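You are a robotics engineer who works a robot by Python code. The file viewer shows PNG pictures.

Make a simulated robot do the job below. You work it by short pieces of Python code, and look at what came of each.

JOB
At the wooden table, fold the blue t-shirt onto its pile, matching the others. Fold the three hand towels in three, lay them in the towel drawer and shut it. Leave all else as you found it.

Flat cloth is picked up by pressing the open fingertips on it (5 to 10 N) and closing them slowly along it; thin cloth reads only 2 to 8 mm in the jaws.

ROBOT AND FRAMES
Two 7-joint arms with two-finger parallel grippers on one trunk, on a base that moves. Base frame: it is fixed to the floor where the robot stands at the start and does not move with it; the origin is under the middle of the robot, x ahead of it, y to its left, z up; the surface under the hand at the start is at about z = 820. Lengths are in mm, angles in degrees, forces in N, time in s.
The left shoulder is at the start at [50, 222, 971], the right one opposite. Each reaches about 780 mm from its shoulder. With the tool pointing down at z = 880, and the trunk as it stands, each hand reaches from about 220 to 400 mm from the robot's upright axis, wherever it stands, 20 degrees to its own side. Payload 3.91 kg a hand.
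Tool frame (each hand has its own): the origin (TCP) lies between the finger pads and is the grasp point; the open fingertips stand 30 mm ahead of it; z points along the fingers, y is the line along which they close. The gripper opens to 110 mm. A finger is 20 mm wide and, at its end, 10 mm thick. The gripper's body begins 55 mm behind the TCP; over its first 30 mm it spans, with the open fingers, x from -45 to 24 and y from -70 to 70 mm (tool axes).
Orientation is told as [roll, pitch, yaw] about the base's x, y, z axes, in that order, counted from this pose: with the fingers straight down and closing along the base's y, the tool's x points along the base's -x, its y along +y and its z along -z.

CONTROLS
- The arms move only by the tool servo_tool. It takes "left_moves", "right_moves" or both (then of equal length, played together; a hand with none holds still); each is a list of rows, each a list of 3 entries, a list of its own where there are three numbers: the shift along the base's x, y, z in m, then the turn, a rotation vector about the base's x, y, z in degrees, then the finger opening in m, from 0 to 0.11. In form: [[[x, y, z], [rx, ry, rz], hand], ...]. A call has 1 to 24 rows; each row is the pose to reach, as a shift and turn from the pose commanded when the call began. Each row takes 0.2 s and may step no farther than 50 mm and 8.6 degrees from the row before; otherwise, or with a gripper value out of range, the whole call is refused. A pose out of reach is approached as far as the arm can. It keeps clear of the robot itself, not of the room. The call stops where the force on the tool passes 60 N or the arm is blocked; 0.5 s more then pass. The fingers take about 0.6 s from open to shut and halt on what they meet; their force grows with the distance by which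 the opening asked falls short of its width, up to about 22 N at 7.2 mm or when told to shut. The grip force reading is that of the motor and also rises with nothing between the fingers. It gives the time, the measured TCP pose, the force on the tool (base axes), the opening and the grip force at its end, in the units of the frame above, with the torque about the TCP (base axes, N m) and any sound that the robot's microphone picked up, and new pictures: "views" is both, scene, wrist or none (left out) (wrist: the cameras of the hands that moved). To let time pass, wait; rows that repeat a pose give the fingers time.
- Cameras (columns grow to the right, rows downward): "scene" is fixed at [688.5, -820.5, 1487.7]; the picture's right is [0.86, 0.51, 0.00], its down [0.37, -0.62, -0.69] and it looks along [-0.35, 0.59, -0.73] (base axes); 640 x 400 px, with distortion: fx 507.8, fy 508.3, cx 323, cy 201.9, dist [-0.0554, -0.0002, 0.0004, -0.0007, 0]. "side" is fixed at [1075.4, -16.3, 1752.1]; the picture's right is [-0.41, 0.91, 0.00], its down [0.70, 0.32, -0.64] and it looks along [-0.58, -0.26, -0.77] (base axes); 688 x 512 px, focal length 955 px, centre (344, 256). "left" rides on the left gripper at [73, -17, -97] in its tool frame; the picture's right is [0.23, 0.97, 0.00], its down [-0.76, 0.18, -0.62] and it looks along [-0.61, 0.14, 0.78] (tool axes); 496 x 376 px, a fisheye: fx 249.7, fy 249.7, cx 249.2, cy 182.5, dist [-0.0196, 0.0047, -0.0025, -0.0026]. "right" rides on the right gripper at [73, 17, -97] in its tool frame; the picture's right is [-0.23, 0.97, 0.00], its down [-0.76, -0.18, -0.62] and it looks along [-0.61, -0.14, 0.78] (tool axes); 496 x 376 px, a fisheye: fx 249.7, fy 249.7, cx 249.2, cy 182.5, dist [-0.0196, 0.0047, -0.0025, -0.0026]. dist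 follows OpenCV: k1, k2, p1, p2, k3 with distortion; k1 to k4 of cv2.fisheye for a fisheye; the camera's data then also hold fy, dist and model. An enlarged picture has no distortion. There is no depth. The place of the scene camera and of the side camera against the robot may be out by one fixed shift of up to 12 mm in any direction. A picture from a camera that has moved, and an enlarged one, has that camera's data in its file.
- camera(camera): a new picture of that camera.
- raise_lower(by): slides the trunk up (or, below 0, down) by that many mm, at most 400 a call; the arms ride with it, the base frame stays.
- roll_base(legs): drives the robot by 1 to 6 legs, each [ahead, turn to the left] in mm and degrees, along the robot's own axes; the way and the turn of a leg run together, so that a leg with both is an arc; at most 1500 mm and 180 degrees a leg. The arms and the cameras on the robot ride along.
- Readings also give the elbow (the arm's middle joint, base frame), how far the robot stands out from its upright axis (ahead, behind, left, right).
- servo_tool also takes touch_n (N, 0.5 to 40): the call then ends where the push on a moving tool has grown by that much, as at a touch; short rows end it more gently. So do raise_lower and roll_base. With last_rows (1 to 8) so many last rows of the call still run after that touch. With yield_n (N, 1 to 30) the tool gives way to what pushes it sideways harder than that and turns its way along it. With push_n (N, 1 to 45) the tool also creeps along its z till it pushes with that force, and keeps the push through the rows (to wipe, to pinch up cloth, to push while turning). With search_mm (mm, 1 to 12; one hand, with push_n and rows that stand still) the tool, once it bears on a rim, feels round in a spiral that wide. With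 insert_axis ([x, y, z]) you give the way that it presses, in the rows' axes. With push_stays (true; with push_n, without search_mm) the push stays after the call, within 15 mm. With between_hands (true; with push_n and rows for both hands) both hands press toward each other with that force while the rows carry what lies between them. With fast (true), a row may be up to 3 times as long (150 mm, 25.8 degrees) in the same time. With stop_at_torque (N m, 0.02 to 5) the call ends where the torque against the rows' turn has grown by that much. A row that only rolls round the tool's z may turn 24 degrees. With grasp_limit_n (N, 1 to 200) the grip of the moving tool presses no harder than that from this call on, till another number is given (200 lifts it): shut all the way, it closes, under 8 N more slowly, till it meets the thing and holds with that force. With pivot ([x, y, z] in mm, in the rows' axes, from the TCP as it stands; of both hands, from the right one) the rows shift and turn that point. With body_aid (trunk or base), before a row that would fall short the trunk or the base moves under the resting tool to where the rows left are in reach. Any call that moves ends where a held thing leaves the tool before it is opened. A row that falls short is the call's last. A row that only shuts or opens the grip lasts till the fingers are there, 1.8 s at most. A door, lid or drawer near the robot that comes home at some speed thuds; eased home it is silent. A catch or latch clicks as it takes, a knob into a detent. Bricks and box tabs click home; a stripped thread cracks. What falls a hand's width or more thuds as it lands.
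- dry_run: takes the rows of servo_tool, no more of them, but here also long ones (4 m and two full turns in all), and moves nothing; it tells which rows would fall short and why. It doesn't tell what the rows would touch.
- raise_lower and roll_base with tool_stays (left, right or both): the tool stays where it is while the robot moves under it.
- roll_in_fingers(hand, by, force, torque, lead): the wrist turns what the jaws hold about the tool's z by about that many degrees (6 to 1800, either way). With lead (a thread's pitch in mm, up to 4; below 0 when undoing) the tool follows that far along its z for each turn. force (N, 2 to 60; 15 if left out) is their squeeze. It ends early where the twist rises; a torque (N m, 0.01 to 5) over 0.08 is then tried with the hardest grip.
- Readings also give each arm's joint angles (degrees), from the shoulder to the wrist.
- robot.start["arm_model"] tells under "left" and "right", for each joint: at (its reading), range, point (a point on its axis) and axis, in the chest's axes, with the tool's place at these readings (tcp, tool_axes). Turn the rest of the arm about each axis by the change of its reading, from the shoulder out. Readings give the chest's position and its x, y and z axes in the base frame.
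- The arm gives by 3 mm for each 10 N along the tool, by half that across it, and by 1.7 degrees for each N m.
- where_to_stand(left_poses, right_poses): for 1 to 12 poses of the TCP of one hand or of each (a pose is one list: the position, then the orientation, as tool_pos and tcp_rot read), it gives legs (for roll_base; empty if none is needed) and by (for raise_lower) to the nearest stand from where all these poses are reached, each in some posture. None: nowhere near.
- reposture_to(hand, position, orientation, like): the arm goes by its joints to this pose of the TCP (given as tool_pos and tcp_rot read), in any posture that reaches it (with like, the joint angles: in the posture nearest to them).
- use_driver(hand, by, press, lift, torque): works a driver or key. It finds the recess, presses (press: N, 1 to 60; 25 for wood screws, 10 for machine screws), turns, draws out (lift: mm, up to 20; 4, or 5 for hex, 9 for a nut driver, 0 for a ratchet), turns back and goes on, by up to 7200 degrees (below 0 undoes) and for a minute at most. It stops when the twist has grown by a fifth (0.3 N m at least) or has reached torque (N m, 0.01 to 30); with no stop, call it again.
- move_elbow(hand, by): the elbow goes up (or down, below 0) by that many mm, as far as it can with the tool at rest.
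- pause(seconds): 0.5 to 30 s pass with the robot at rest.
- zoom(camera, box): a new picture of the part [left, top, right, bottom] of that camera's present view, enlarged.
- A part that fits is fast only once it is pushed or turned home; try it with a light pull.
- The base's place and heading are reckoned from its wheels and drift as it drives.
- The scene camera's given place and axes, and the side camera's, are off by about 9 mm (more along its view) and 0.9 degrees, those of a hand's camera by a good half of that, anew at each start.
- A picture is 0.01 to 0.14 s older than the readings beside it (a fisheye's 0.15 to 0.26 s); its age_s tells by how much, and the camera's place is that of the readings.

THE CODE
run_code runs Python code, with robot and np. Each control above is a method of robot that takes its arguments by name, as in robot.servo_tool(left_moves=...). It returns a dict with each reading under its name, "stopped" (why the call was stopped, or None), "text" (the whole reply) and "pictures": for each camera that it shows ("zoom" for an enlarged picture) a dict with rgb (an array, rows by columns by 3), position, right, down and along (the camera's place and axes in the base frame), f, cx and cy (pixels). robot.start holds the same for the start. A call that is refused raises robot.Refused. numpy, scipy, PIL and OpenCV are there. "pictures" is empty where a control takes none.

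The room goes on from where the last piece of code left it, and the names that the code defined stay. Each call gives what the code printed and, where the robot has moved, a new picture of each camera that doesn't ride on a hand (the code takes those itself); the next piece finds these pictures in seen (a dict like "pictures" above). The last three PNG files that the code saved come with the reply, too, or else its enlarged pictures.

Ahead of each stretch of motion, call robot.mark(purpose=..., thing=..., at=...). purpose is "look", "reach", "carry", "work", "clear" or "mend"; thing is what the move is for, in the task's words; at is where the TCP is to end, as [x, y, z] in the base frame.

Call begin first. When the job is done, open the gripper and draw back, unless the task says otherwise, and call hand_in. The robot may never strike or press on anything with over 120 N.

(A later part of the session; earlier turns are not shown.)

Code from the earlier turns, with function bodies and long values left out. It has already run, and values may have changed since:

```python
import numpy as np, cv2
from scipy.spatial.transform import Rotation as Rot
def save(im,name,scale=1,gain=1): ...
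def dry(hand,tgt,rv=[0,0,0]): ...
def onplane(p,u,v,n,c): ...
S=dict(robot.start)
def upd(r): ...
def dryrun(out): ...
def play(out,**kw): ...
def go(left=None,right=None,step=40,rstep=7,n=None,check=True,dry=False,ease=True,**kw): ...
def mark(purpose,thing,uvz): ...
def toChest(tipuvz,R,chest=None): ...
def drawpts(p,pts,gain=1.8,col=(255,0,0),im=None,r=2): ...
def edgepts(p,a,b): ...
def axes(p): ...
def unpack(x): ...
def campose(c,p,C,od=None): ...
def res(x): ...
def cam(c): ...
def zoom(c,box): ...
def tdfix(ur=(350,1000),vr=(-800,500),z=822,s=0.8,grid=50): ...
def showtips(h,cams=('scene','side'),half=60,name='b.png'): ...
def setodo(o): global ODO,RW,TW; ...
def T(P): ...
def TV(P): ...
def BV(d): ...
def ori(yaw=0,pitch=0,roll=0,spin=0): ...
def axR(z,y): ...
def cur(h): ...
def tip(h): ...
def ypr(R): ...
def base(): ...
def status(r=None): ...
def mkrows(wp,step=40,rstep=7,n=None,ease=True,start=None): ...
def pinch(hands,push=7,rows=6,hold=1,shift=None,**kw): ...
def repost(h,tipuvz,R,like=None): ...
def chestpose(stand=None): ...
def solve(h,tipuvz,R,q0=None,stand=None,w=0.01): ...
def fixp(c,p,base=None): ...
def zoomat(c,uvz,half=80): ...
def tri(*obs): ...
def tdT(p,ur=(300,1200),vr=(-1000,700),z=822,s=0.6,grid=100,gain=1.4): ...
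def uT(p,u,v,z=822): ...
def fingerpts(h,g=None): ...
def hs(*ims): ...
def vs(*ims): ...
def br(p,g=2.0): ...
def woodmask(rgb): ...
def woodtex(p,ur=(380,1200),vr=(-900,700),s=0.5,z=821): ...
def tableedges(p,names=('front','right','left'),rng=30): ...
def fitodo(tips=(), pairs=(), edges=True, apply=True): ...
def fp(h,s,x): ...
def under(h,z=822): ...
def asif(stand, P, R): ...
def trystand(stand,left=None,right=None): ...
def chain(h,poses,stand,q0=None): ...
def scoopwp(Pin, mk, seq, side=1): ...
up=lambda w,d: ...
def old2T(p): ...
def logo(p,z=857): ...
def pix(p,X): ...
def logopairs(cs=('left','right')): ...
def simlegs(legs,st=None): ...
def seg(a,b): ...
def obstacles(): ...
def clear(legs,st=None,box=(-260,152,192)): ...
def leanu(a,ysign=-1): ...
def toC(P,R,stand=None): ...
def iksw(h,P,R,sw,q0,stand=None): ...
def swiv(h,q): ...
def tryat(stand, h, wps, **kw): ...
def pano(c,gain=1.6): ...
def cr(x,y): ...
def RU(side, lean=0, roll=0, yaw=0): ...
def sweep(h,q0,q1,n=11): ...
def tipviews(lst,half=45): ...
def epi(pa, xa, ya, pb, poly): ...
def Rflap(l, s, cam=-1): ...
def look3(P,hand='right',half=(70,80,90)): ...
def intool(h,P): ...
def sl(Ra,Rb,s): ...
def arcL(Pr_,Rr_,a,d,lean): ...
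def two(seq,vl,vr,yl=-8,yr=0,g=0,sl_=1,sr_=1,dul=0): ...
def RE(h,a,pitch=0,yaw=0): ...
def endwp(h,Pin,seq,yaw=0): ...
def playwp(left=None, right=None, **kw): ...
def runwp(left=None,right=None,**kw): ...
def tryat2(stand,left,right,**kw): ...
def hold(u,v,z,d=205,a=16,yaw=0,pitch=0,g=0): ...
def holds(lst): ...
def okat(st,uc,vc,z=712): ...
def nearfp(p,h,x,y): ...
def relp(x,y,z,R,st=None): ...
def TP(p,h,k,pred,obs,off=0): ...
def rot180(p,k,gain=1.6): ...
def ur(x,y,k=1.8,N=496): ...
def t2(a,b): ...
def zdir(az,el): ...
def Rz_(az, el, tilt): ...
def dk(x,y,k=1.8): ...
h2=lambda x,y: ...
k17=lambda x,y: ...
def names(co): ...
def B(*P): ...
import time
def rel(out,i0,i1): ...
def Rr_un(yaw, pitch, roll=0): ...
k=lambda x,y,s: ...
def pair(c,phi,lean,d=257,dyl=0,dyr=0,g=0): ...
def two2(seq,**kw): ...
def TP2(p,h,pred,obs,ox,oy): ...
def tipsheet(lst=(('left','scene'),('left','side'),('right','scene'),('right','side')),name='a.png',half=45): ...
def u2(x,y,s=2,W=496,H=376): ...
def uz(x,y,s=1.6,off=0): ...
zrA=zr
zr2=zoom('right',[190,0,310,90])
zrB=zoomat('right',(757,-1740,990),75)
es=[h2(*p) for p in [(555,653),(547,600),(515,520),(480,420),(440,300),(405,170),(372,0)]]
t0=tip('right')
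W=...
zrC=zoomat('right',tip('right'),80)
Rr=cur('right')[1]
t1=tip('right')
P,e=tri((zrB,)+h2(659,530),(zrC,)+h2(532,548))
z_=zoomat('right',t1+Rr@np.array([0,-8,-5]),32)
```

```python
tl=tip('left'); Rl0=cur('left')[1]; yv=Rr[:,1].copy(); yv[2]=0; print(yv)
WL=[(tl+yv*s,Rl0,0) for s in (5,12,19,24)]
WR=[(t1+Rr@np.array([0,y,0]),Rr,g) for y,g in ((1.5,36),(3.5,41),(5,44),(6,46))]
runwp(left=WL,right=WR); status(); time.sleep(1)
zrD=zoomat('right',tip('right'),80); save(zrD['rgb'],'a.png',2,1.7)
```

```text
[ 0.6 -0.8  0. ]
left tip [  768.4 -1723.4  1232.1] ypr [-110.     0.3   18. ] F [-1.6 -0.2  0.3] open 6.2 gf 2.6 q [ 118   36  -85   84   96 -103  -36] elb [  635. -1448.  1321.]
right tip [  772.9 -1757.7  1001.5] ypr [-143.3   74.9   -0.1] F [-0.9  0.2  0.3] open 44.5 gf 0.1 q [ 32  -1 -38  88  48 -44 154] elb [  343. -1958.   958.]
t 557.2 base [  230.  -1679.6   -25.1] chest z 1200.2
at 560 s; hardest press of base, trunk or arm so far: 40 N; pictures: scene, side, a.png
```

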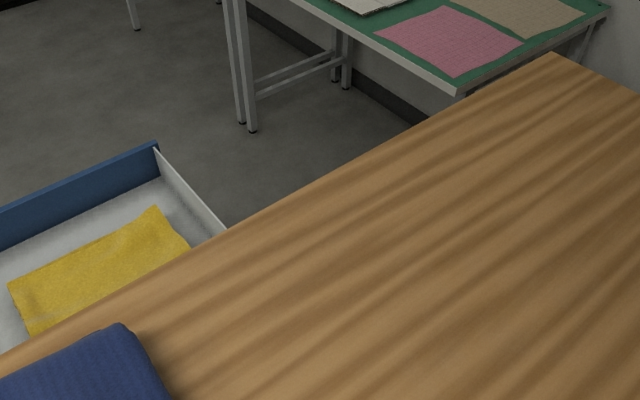

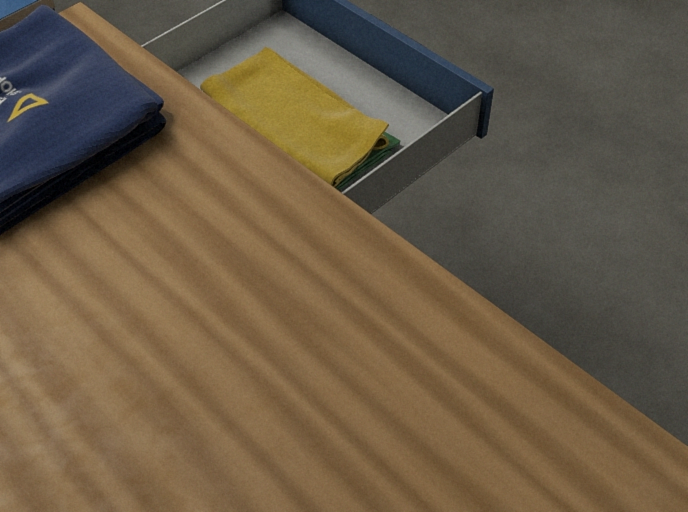

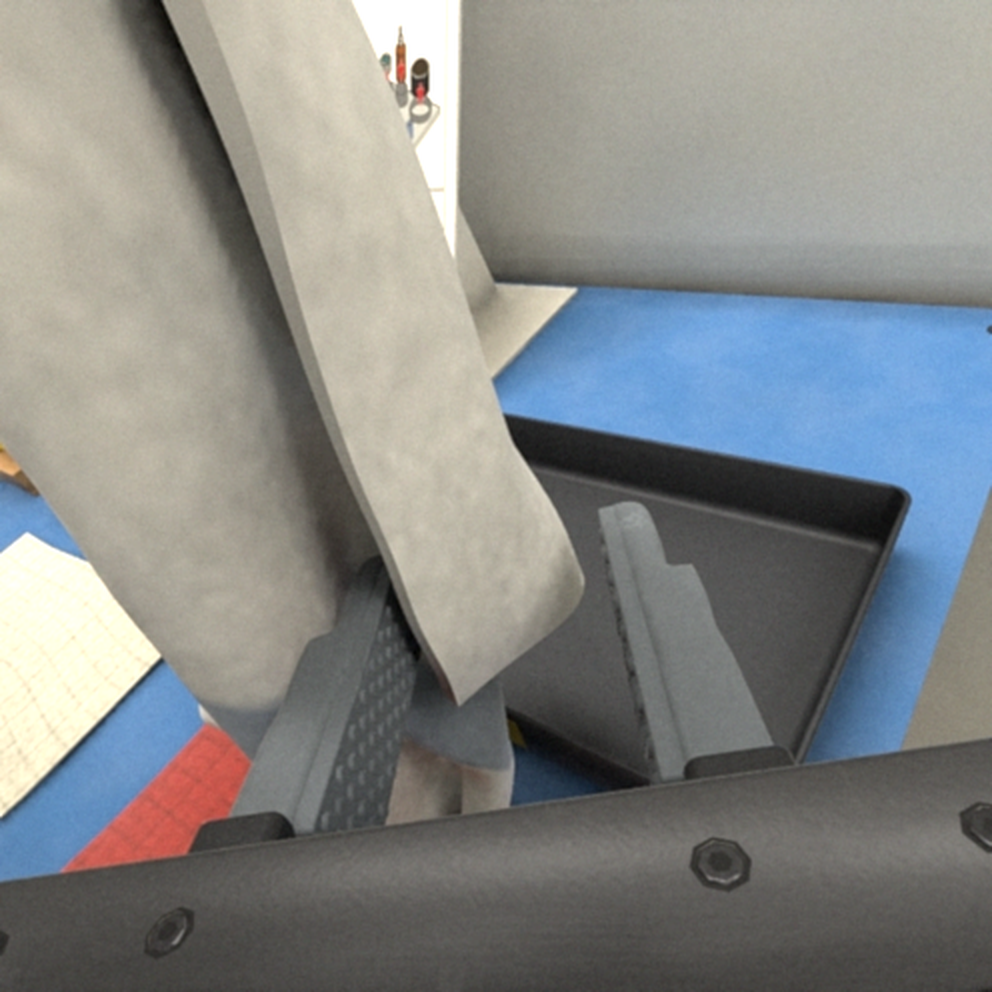

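```python
t2_=tip('right')
W=[(t2_+Rr@np.array(d),Rr,g) for d,g in [((0,7,1),43),((-1,13,5),40),((-3,16,13),38),((-6,17,22),37)]]
runwp(right=W); status(); time.sleep(0.5)
zrE=zoomat('right',tip('right'),80); save(zrE['rgb'],'a.png',2,1.7)
```

```text
left tip [  768.3 -1723.4  1232.1] ypr [-109.9    0.3   18. ] F [-1.5  0.1  0.4] open 6.2 gf 2.6 q [ 118   36  -85   84   96 -103  -36] elb [  635. -1448.  1321.]
right tip [  799.  -1760.    989.4] ypr [-143.5   74.9   -0.4] F [ 0.3 -0.5 -0.2] open 38.2 gf 0.0 q [ 36  -3 -38  79  53 -40 148] elb [  360. -1954.   969.]
t 562.3 base [  230.  -1679.6   -25.1] chest z 1200.2
at 563 s; hardest press of base, trunk or arm so far: 40 N; pictures: scene, side, a.png
```

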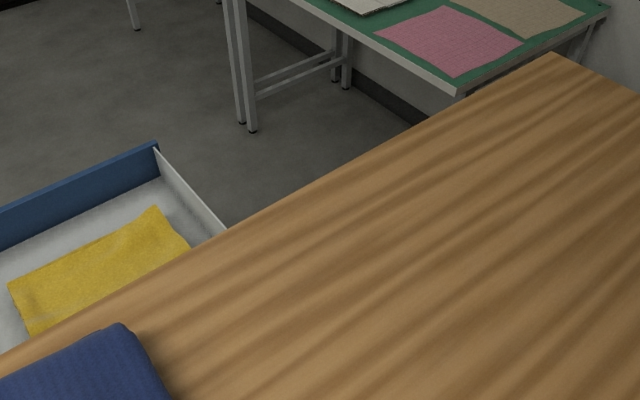

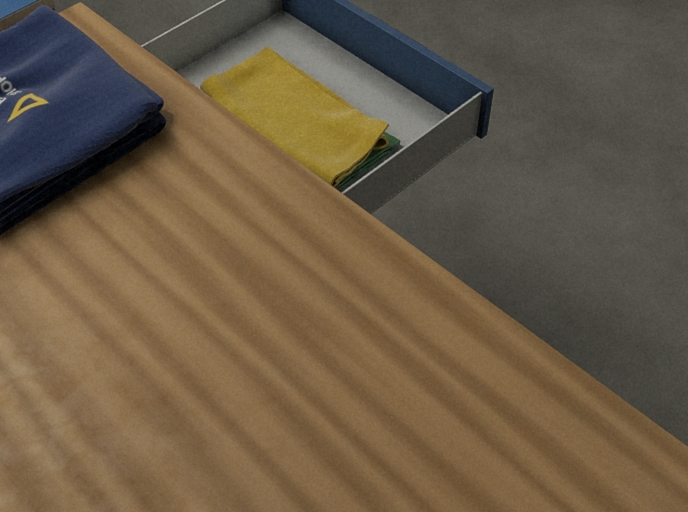

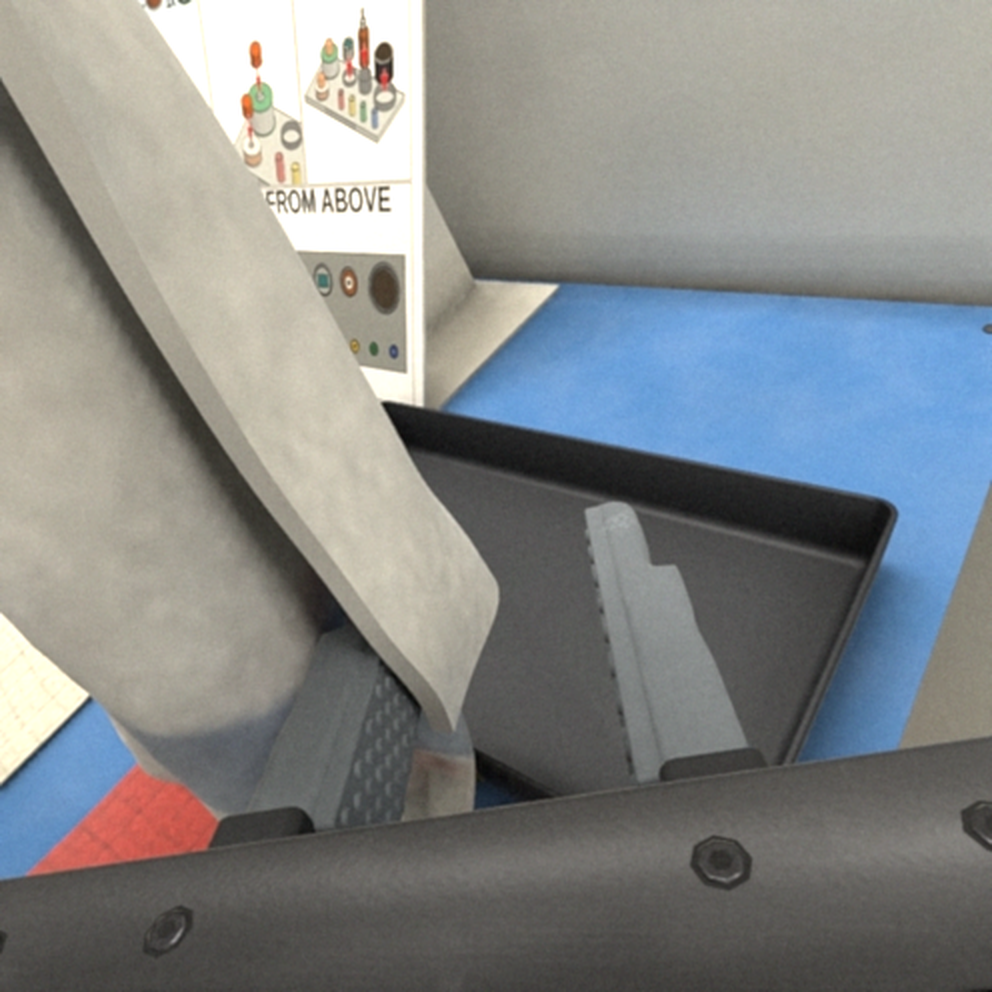

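```python
import inspect
print(status())
p=cam('right'); save(p['rgb'],'a.png',2)
```

```text
left tip [  768.3 -1723.4  1232.1] ypr [-109.9    0.3   18. ] F [-1.5  0.1  0.4] open 6.2 gf 2.6 q [ 118   36  -85   84   96 -103  -36] elb [  635. -1448.  1321.]
right tip [  799.  -1760.    989.4] ypr [-143.5   74.9   -0.4] F [ 0.3 -0.5 -0.2] open 38.2 gf 0.0 q [ 36  -3 -38  79  53 -40 148] elb [  360. -1954.   969.]
t 562.3 base [  230.  -1679.6   -25.1] chest z 1200.2
None
at 563 s; hardest press of base, trunk or arm so far: 40 N; pictures: a.png
```

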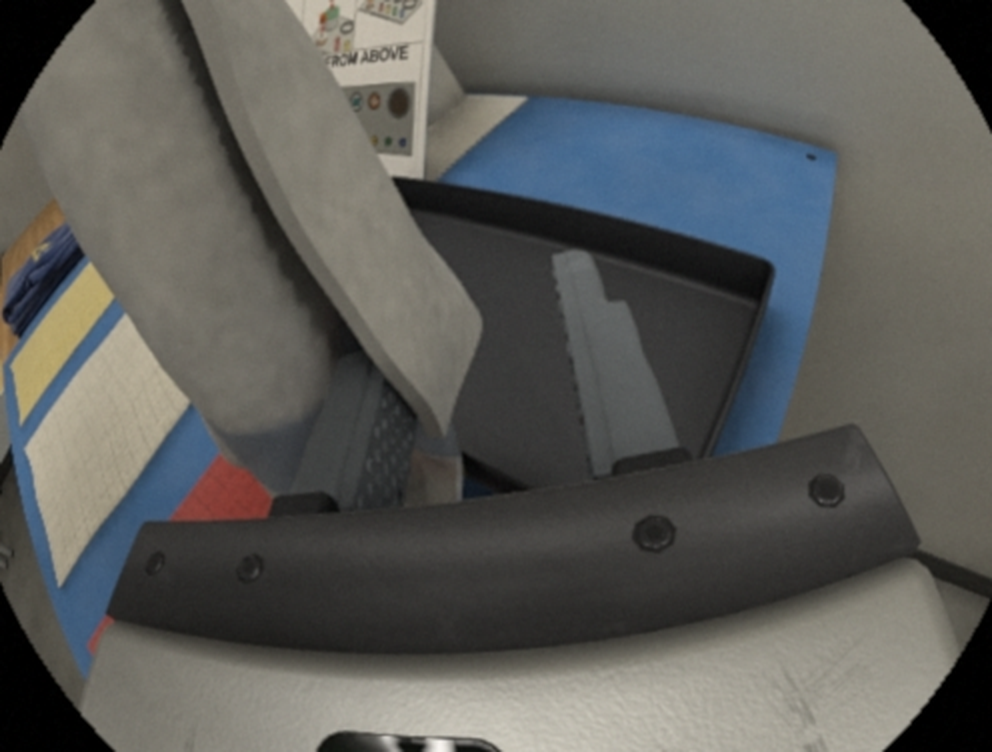

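```python
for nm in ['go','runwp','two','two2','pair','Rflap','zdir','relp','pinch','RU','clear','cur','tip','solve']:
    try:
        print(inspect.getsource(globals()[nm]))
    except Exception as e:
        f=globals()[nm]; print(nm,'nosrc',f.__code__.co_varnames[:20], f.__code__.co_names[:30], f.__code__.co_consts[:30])
p=cam('left'); save(p['rgb'],'b.png',2)
print(cur('right')); print(tip('right'))
```

```text
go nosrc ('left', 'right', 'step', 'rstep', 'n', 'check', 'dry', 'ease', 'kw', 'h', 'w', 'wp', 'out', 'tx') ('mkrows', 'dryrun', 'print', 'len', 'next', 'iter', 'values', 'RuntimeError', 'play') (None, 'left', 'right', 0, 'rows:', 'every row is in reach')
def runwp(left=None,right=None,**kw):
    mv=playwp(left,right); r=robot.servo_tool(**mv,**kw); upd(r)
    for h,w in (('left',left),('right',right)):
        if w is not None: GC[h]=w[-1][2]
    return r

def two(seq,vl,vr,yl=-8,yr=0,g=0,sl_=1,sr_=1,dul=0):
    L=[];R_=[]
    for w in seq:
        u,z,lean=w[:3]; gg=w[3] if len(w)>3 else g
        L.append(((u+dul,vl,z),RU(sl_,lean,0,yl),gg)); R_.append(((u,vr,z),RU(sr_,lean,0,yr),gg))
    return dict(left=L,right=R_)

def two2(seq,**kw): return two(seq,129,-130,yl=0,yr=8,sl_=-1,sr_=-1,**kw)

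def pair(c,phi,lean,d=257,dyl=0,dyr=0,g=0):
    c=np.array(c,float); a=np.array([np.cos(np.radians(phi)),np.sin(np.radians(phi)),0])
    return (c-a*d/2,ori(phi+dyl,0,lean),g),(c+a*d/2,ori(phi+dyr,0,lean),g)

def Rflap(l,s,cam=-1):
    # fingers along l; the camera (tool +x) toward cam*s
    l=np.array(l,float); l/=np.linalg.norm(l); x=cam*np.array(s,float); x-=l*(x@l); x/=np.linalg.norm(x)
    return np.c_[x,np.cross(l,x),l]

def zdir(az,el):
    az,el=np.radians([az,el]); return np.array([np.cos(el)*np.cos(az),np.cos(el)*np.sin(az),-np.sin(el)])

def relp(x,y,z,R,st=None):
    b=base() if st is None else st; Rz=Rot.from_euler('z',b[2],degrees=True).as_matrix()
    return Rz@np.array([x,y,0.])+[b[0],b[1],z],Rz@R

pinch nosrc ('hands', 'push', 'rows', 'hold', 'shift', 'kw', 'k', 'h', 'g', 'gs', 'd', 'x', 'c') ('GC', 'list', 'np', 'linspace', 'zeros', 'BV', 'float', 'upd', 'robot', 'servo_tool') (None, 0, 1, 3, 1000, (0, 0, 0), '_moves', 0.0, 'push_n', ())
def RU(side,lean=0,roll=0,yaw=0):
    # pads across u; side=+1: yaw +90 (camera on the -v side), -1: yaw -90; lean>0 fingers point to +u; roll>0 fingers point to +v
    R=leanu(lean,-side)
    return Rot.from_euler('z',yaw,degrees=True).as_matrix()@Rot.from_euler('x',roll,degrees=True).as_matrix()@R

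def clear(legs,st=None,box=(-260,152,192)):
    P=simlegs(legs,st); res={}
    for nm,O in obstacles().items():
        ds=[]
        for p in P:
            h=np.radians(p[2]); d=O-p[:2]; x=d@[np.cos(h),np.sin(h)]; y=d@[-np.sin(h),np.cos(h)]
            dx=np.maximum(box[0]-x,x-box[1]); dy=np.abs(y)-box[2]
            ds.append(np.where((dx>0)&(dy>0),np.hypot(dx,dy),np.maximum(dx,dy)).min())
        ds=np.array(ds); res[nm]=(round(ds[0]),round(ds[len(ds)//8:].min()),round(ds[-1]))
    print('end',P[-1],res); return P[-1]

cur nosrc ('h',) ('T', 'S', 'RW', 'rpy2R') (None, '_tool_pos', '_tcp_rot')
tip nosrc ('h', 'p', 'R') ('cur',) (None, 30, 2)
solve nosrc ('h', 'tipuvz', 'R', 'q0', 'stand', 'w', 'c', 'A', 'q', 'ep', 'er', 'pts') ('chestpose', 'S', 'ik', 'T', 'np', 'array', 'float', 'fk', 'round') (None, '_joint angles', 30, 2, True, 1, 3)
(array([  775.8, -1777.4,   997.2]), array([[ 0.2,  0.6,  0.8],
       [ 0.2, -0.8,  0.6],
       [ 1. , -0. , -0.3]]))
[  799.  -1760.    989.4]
at 563 s; hardest press of base, trunk or arm so far: 40 N; pictures: b.png
```

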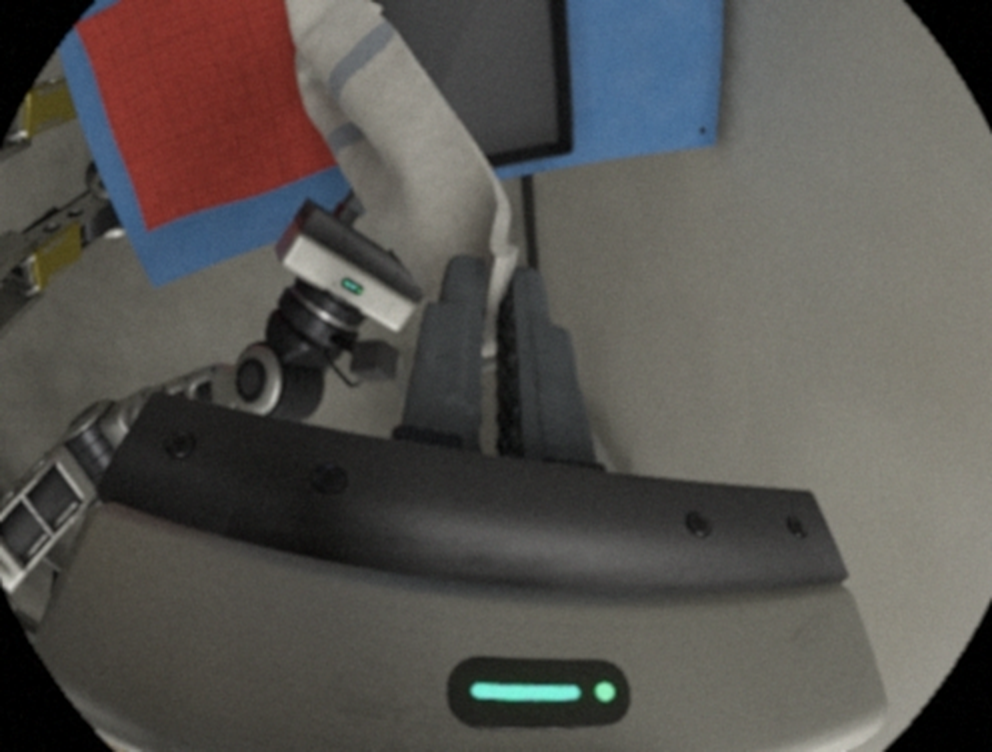

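```python
p0=tip('right').copy(); Rr_=cur('right')[1]
y=Rr_[:,1]; z=Rr_[:,2]
W=[(p0-y*s+z*a,Rr_,g) for s,a,g in [(3,0.5,30),(7,1,21),(11,1,12),(14,1,4),(14,1,0),(14,1,0)]]
mark('reach','white hand towel',W[-1][0])
r=runwp(right=W)
status()
p=cam('right'); save(p['rgb'],'a.png',2)
p=cam('left'); save(p['rgb'],'b.png',2)
```

```text
left tip [  768.3 -1723.4  1232.1] ypr [-110.     0.3   18. ] F [-1.6 -0.2  0.5] open 6.2 gf 2.4 q [ 118   36  -85   84   96 -103  -36] elb [  635. -1448.  1321.]
right tip [  791.5 -1747.6   989.7] ypr [-143.3   74.9   -0.1] F [ 0.4 -1.4 -0.2] open 4.7 gf 4.1 q [ 34  -4 -38  82  50 -41 150] elb [  355. -1947.   964.]
t 569.8 base [  230.  -1679.6   -25.1] chest z 1200.2
at 570 s; hardest press of base, trunk or arm so far: 40 N; pictures: scene, side, a.png, b.png
```

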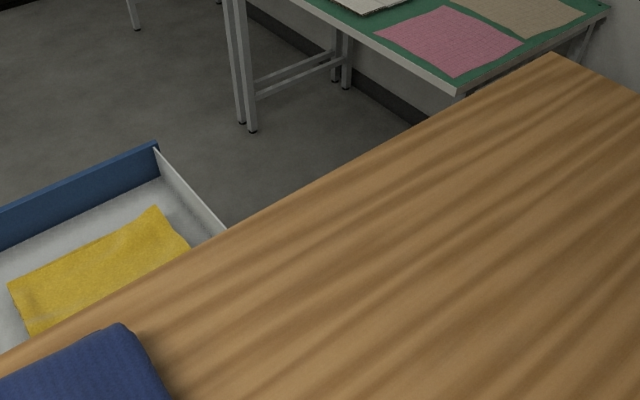

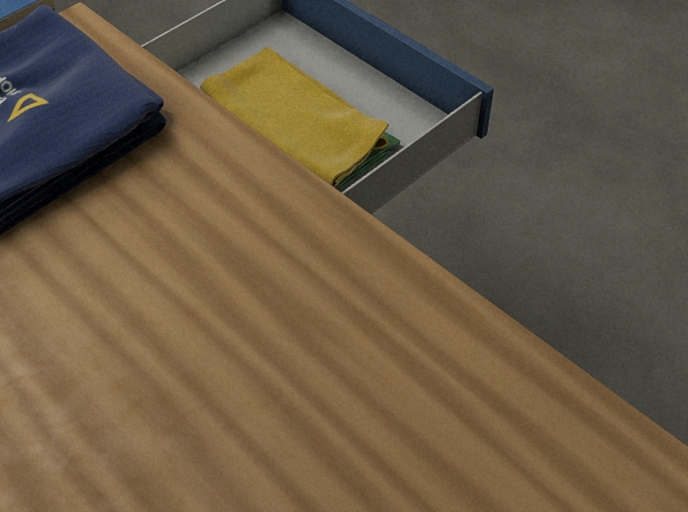

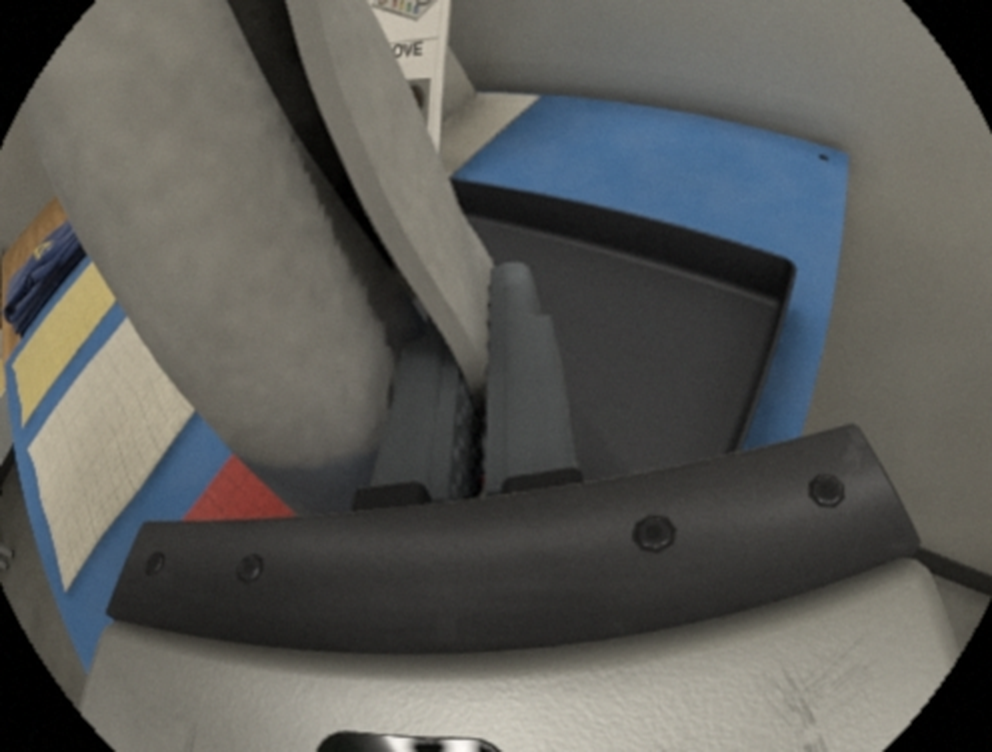

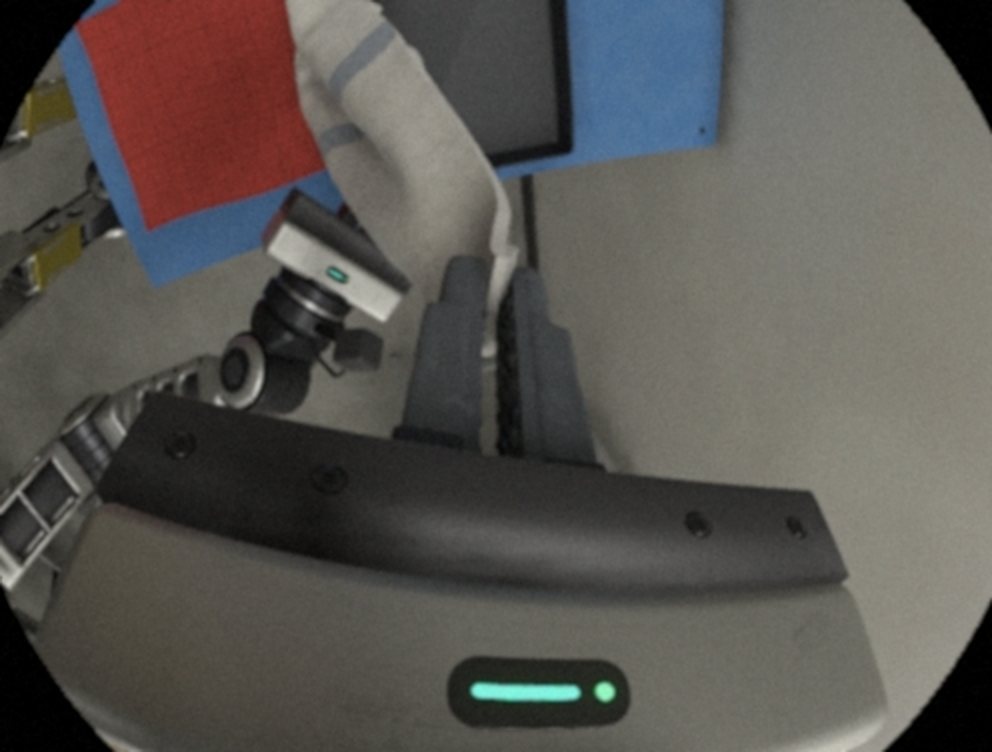

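```python
from scipy.spatial.transform import Slerp
b=base(); Rzb=Rot.from_euler('z',b[2],degrees=True).as_matrix()
pL0=tip('left').copy(); RL0=cur('left')[1]; pR0=tip('right').copy(); RR0=cur('right')[1]
pL1,RL1=relp(535,125,1338,RU(-1,33,0,0)); pR1,RR1=relp(535,-127,1338,RU(-1,33,0,7))
d0=pR0-pL0; d1=pR1-pL1; D0=np.linalg.norm(d0); D1=np.linalg.norm(d1)
ax=np.cross(d0,d1); ang=np.arctan2(np.linalg.norm(ax),d0@d1); ax/=np.linalg.norm(ax)
WL=[];WR=[]
for s in np.linspace(0,1,9)[1:]:
    sL=s**0.8
    pl=pL0+(pL1-pL0)*np.array([s,s,sL])
    d=Rot.from_rotvec(ax*ang*s).apply(d0/D0)*(D0+(D1-D0)*s)
    WL.append((pl,sl(RL0,RL1,s),0)); WR.append((pl+d,sl(RR0,RR1,s),0))
    print(pl,pl+d,np.degrees(np.arccos(-WR[-1][1][:,0]@d/np.linalg.norm(d))))
q=None
for w in WR:
    o=solve('right',w[0],w[1],q0=q); print(o); q=o[0]
go(left=WL,right=WR,step=32,rstep=6,dry=True)
print([ (j['range']) for j in robot.start['arm_model']['right']['joints']] if 'joints' in robot.start['arm_model']['right'] else robot.start['arm_model']['right'].keys())
```

```text
[  768.2 -1732.1  1252.1] [  771.2 -1797.9  1015.5] 15.222016898898394
[  768.1 -1740.8  1267. ] [  750.6 -1846.1  1044.8] 12.359489219718837
[  768.  -1749.6  1280.4] [  730.5 -1890.7  1080.7] 9.349919050938011
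[  767.9 -1758.3  1292.9] [  711.5 -1930.5  1123.1] 6.344283423685455
[  767.8 -1767.   1304.8] [  694.5 -1964.3  1171.3] 3.703609542325476
[  767.7 -1775.7  1316.2] [  680.  -1991.2  1224.1] 2.8299274781841426
[  767.6 -1784.4  1327.3] [  668.6 -2010.3  1280.2] 4.59190734573165
[  767.5 -1793.1  1338. ] [  660.7 -2021.4  1338. ] 6.99999999999992
(array([ 38.5,   3.2, -37.1,  90.7,  47.9, -54. , 154.6]), np.float64(0.0), np.float64(0.0), array([  355.6, -1989.5,   977.1]))
(array([ 44.6,   9.7, -35.9,  96.7,  50. , -66.2, 155.6]), np.float64(0.0), np.float64(0.0), array([  360. , -2029.2,  1001.1]))
(array([ 52.2,  14.9, -34.7,  99.8,  53.7, -77.8, 154.8]), np.float64(0.0), np.float64(0.0), array([  367.2, -2062.6,  1034.9]))
(array([ 61.2,  18.5, -34. ,  99.9,  57.7, -88.8, 152.4]), np.float64(0.0), np.float64(0.0), array([  376.3, -2087.3,  1076.9]))
(array([ 71.4,  20.4, -34.3,  97.1,  60.9, -98.9, 148.5]), np.float64(0.0), np.float64(0.0), array([  386. , -2102. ,  1125.5]))
(array([  82.4,   20.5,  -35.9,   91.5,   62.6, -107.8,  143. ]), np.float64(0.0), np.float64(0.0), array([  394.3, -2106. ,  1179. ]))
(array([  95.3,   20.4,  -41.5,   83.3,   64.9, -113. ,  136.4]), np.float64(0.0), np.float64(0.0), array([  393.9, -2103.4,  1241.3]))
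(array([ 111. ,   19.9,  -54.2,   72.3,   70.8, -113. ,  128.9]), np.float64(0.0), np.float64(0.0), array([  378.9, -2091. ,  1313.3]))
17 rows: every row is in reach
dict_keys(['at', 'range', 'point', 'axis', 'slides', 'tcp', 'tool_axes'])
at 570 s; hardest press of base, trunk or arm so far: 40 N; pictures: scene, side
```

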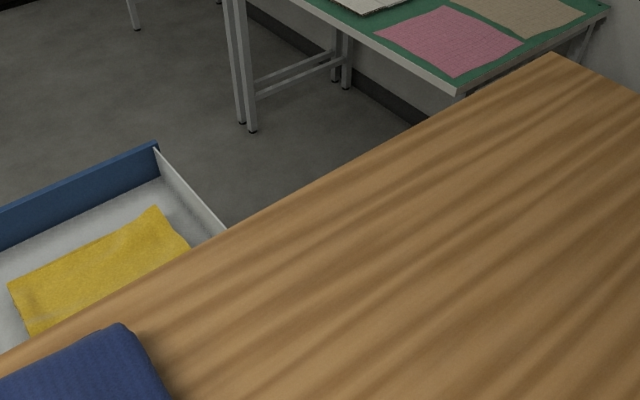

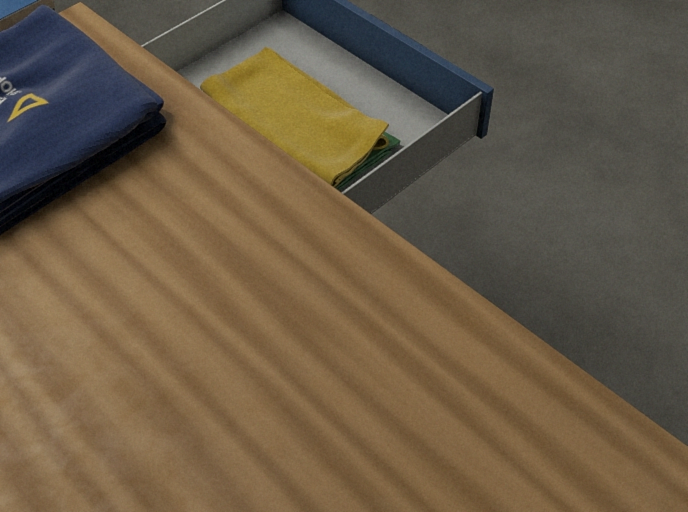

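```python
pr=cam('right'); pl_=cam('left')
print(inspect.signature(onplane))
try:
    for px in [(920,552),(990,590)]:
        print(onplane(pr,h2(*px),0), onplane(pr,h2(*px),80))
    for px in [(530,180),(535,260)]:
        print(onplane(pl_,h2(*px),0))
    for px in [(718,145),(160,285),(703,130)]:
        print(onplane(pl_,h2(*px),850))
except Exception as e: print(e)
print(robot.start['arm_model']['right']['range'])
print(list(obstacles().keys()))
for k_,O in obstacles().items(): print(k_,O.min(0),O.max(0))
```

```text
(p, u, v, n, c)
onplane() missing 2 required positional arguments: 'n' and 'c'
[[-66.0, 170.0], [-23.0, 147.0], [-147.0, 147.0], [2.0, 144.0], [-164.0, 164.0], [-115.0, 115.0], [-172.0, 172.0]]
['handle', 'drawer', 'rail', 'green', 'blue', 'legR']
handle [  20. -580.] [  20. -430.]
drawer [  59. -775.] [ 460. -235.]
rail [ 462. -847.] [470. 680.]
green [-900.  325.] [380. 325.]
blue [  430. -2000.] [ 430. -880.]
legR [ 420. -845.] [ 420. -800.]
at 570 s; hardest press of base, trunk or arm so far: 40 N; pictures: none, as the robot has not moved
```

```python
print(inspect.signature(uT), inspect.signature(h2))
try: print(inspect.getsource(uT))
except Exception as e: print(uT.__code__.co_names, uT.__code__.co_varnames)
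for nm,p,pxs,z in [('r',pr,[(920,552),(990,590)],40),('l',pl_,[(530,180),(535,260)],40),('l',pl_,[(718,145),(160,285)],850),('r',pr,[(848,157),(800,440)],850)]:
    for px in pxs:
        try: print(nm,px,uT(p,*h2(*px),z))
        except Exception as e: print(e)
```

```text
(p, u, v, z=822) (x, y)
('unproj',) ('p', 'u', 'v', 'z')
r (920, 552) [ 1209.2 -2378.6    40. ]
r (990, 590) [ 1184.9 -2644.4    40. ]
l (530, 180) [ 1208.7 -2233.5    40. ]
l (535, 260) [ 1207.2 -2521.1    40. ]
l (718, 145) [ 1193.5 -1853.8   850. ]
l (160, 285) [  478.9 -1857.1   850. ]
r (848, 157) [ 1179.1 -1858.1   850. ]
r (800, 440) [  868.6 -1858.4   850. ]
at 570 s; hardest press of base, trunk or arm so far: 40 N; pictures: none, as the robot has not moved
```

```python
pL1,RL1=relp(555,140,1326,RU(-1,37,0,0)); pR1,RR1=relp(555,-112,1326,RU(-1,37,0,7))
d0=pR0-pL0; d1=pR1-pL1; D0=np.linalg.norm(d0); D1=np.linalg.norm(d1)
ax=np.cross(d0,d1); ang=np.arctan2(np.linalg.norm(ax),d0@d1); ax/=np.linalg.norm(ax)
WL=[];WR=[]
for s in np.linspace(0,1,9)[1:]:
    sL=s**0.7
    pl=pL0+(pL1-pL0)*np.array([s,s,sL])
    d=Rot.from_rotvec(ax*ang*s).apply(d0/D0)*(D0+(D1-D0)*s)
    WL.append((pl,sl(RL0,RL1,s),0)); WR.append((pl+d,sl(RR0,RR1,s),0))
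for h,W in (('left',WL),('right',WR)):
    q=None
    for w in W:
        o=solve(h,w[0],w[1],q0=q); q=o[0]
    print(h,o)
mark('carry','white hand towel',pR1)
r=go(left=WL,right=WR,step=30,rstep=6)
status()
p=cam('right'); save(p['rgb'],'a.png',2)
p=cam('left'); save(p['rgb'],'b.png',2)
```

```text
left (array([124.6,  27.2, -83.2,  75.4,  86.5, -95.1, -42.1]), np.float64(0.0), np.float64(0.0), array([  620.1, -1487.2,  1357.7]))
right (array([ 104.1,   15.8,  -46.4,   74.1,   58.9, -113. ,  127.2]), np.float64(0.0), np.float64(0.0), array([  401.5, -2080.6,  1284.2]))
left tip [  792.6 -1788.3  1326.8] ypr [-115.3   -0.2   37.2] F [-2.3 -1.1 -0.4] open 6.2 gf 2.3 q [125  27 -83  75  87 -95 -42] elb [  620. -1486.  1358.]
right tip [  686.1 -2014.7  1323.6] ypr [-107.9   -0.1   36.5] F [ 0.5  3.8 -6.7] open 5.1 gf 5.8 q [ 112   21  -61   74   72 -105  131] elb [  376. -2094.  1313.]
t 573.7 base [  230.  -1679.6   -25.1] chest z 1199.9
at 575 s; hardest press of base, trunk or arm so far: 40 N; pictures: scene, side, a.png, b.png
```

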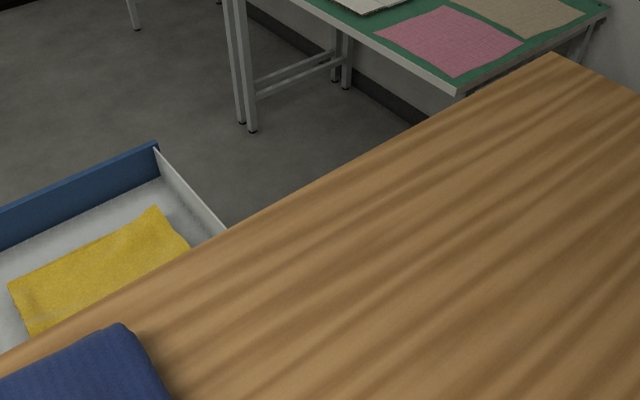

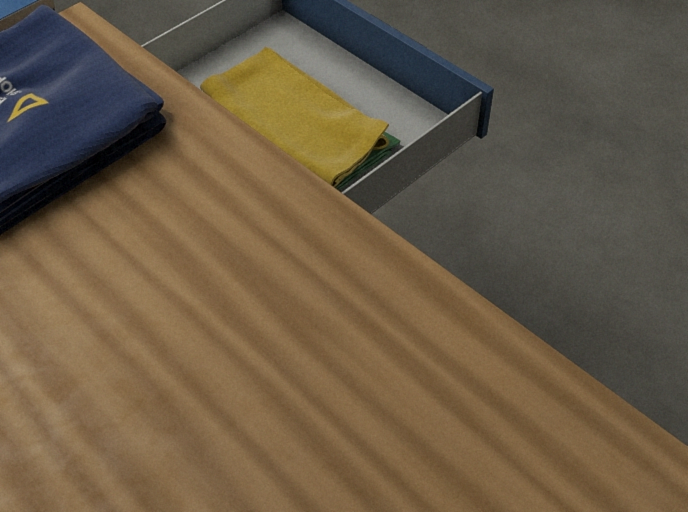

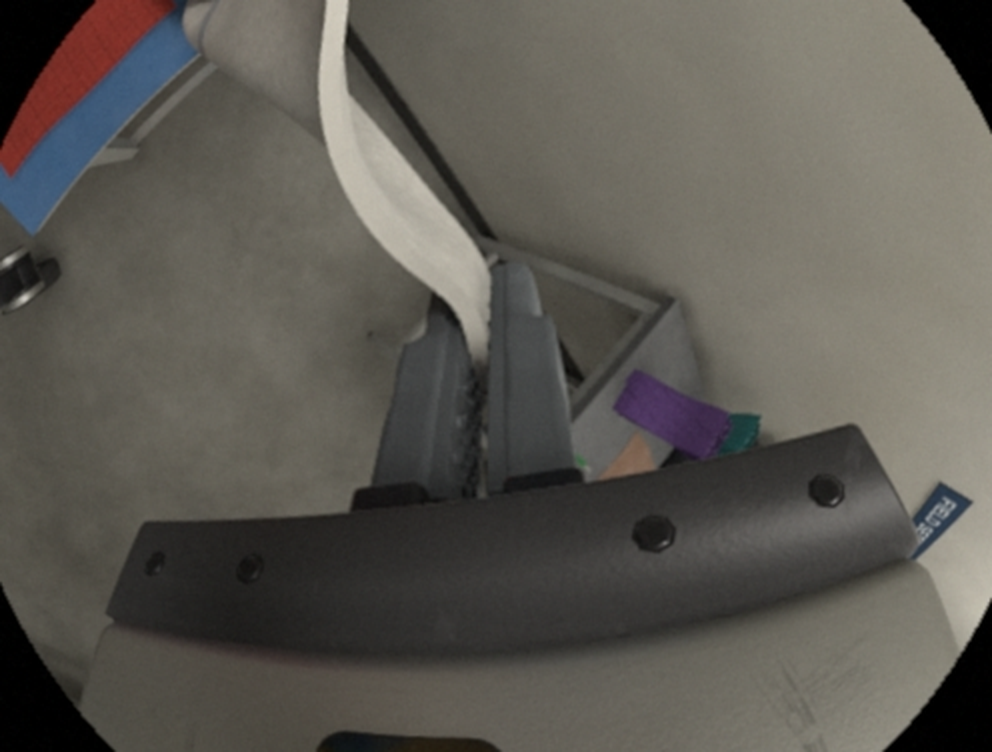

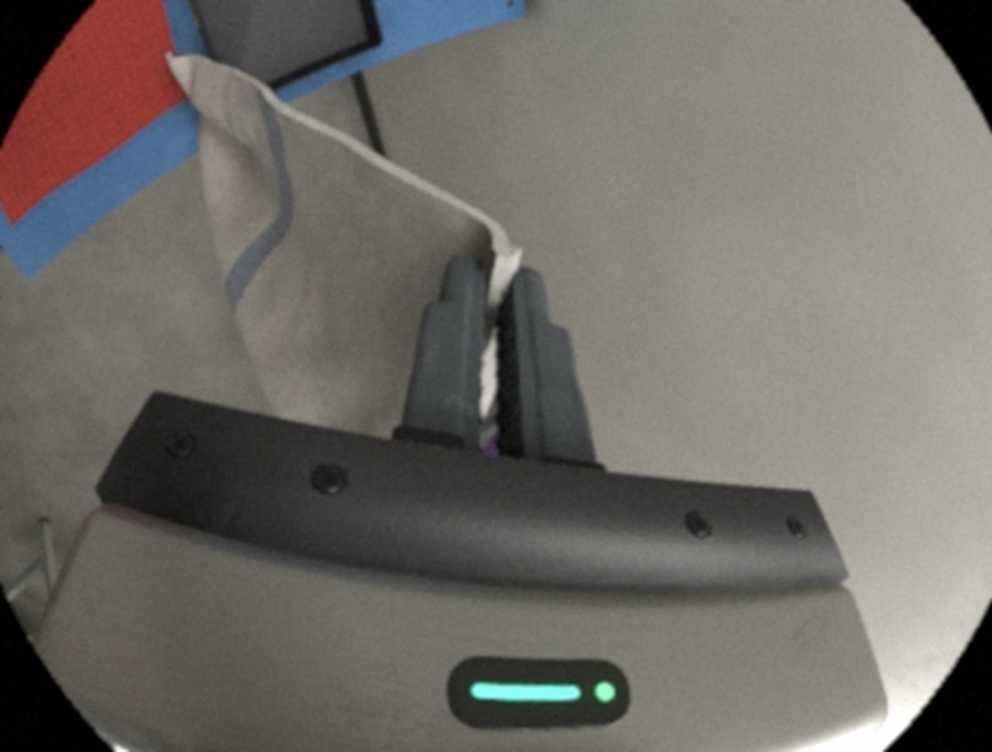

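```python
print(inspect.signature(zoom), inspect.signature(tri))
za=zoom('left',[40,0,200,120]); save(za['rgb'],'a.png',1,1.4)
zb=zoom('right',[40,0,200,120]); save(zb['rgb'],'b.png',1,1.4)
status()
print(za['rgb'].shape)
```

```text
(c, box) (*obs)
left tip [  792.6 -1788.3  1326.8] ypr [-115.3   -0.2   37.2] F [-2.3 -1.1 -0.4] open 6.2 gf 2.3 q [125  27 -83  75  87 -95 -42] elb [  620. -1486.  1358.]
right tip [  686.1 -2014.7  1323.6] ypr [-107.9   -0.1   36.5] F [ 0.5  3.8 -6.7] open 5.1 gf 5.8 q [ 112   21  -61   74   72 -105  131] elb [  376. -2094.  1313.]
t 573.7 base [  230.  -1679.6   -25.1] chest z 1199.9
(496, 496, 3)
at 576 s; hardest press of base, trunk or arm so far: 40 N; pictures: a.png, b.png
```

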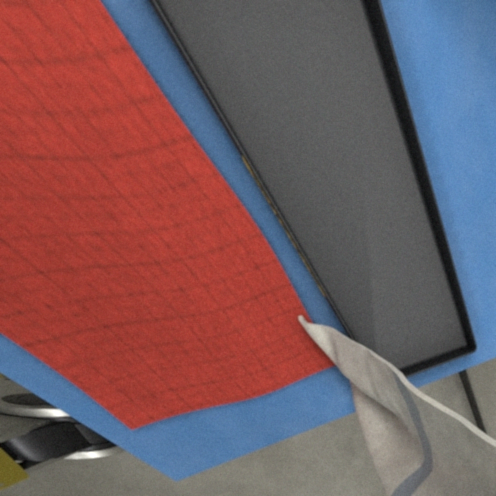

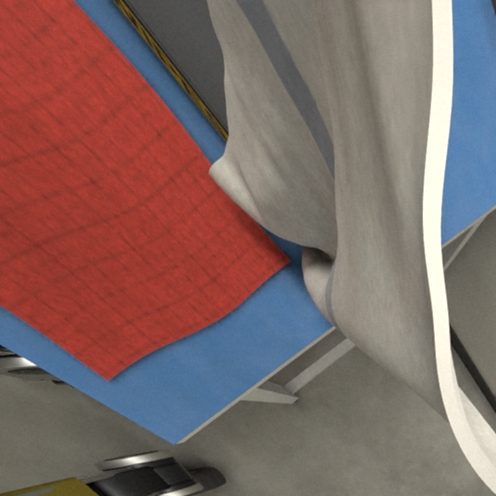

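```python
print(tri((za,300,316),(zb,210,168)))
print(tri((za,133,429),(zb,111,378)), tri((za,178,478),(zb,178,442)))
print(uT(za,300,316,852),uT(zb,210,168,852))
upd(robot.pause(seconds=0.5)); status()
```

```text
(array([  741.4, -1734.1,   888.5]), array([2.1, 2.1]))
(array([  499.3, -1793.4,   850.5]), array([2.8, 2.8])) (array([  472.6, -1860.5,   840.1]), array([2., 2.]))
[  739.2 -1736.9   852. ] [  749.4 -1721.5   852. ]
left tip [  792.8 -1788.5  1326.1] ypr [-115.3   -0.2   37.1] F [-2.5 -0.6 -0.4] open 6.2 gf 3.3 q [125  27 -83  75  86 -95 -42] elb [  620. -1486.  1358.]
right tip [  686.2 -2015.3  1323.6] ypr [-107.9   -0.1   36.6] F [ 0.8  3.9 -6.6] open 5.1 gf 5.3 q [ 112   21  -61   74   72 -105  131] elb [  376. -2094.  1313.]
t 576.8 base [  230.  -1679.6   -25.1] chest z 1200.0
at 577 s; hardest press of base, trunk or arm so far: 40 N; pictures: scene, side
```

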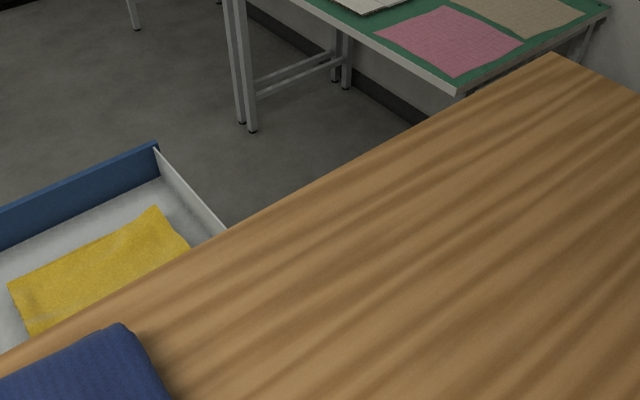

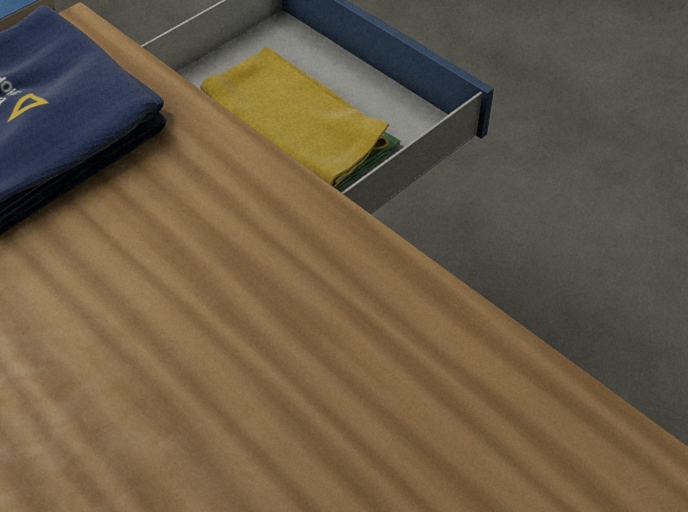

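```python
zc=zoom('left',[70,20,170,180]); save(zc['rgb'],'a.png',2,1.5)
zd=zoom('right',[80,0,140,60]); save(zd['rgb'],'b.png',2,1.5)
ze=zoom('right',[60,0,260,200]); save(ze['rgb'],'c.png',2,1.5)
print(S['right_force'] if 'right_force' in S else [k for k in S.keys()])
```

```text
['stopped', 'text', 't', 'left_tool_pos', 'left_tcp_rot', 'left_wrist_force', 'left_moment', 'left_opening', 'left_grip_force', 'left_joint angles', 'left_elbow', 'right_tool_pos', 'right_tcp_rot', 'right_wrist_force', 'right_moment', 'right_opening', 'right_grip_force', 'right_joint angles', 'right_elbow', 'trunk travel left (down, up)', 'robot x, y, heading', 'stands out', 'chest position', 'chest axes', 'pictures', 'arm_model', "left joints allow a turn about the tool's z of", "right joints allow a turn about the tool's z of", 'left_mean force', 'right_mean force', 'stops so far', 'stopped in leg 2', 'the trunk leant on something, up to 7 N', 'the trunk leant on something, up to 11 N', 'the trunk leant on something, up to 40 N', 'hardest press of base, trunk or arm so far', 'stopped in leg 3', 'the trunk leant on something, up to 45 N', 'cut short']
at 577 s; hardest press of base, trunk or arm so far: 40 N; pictures: a.png, b.png, c.png
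```

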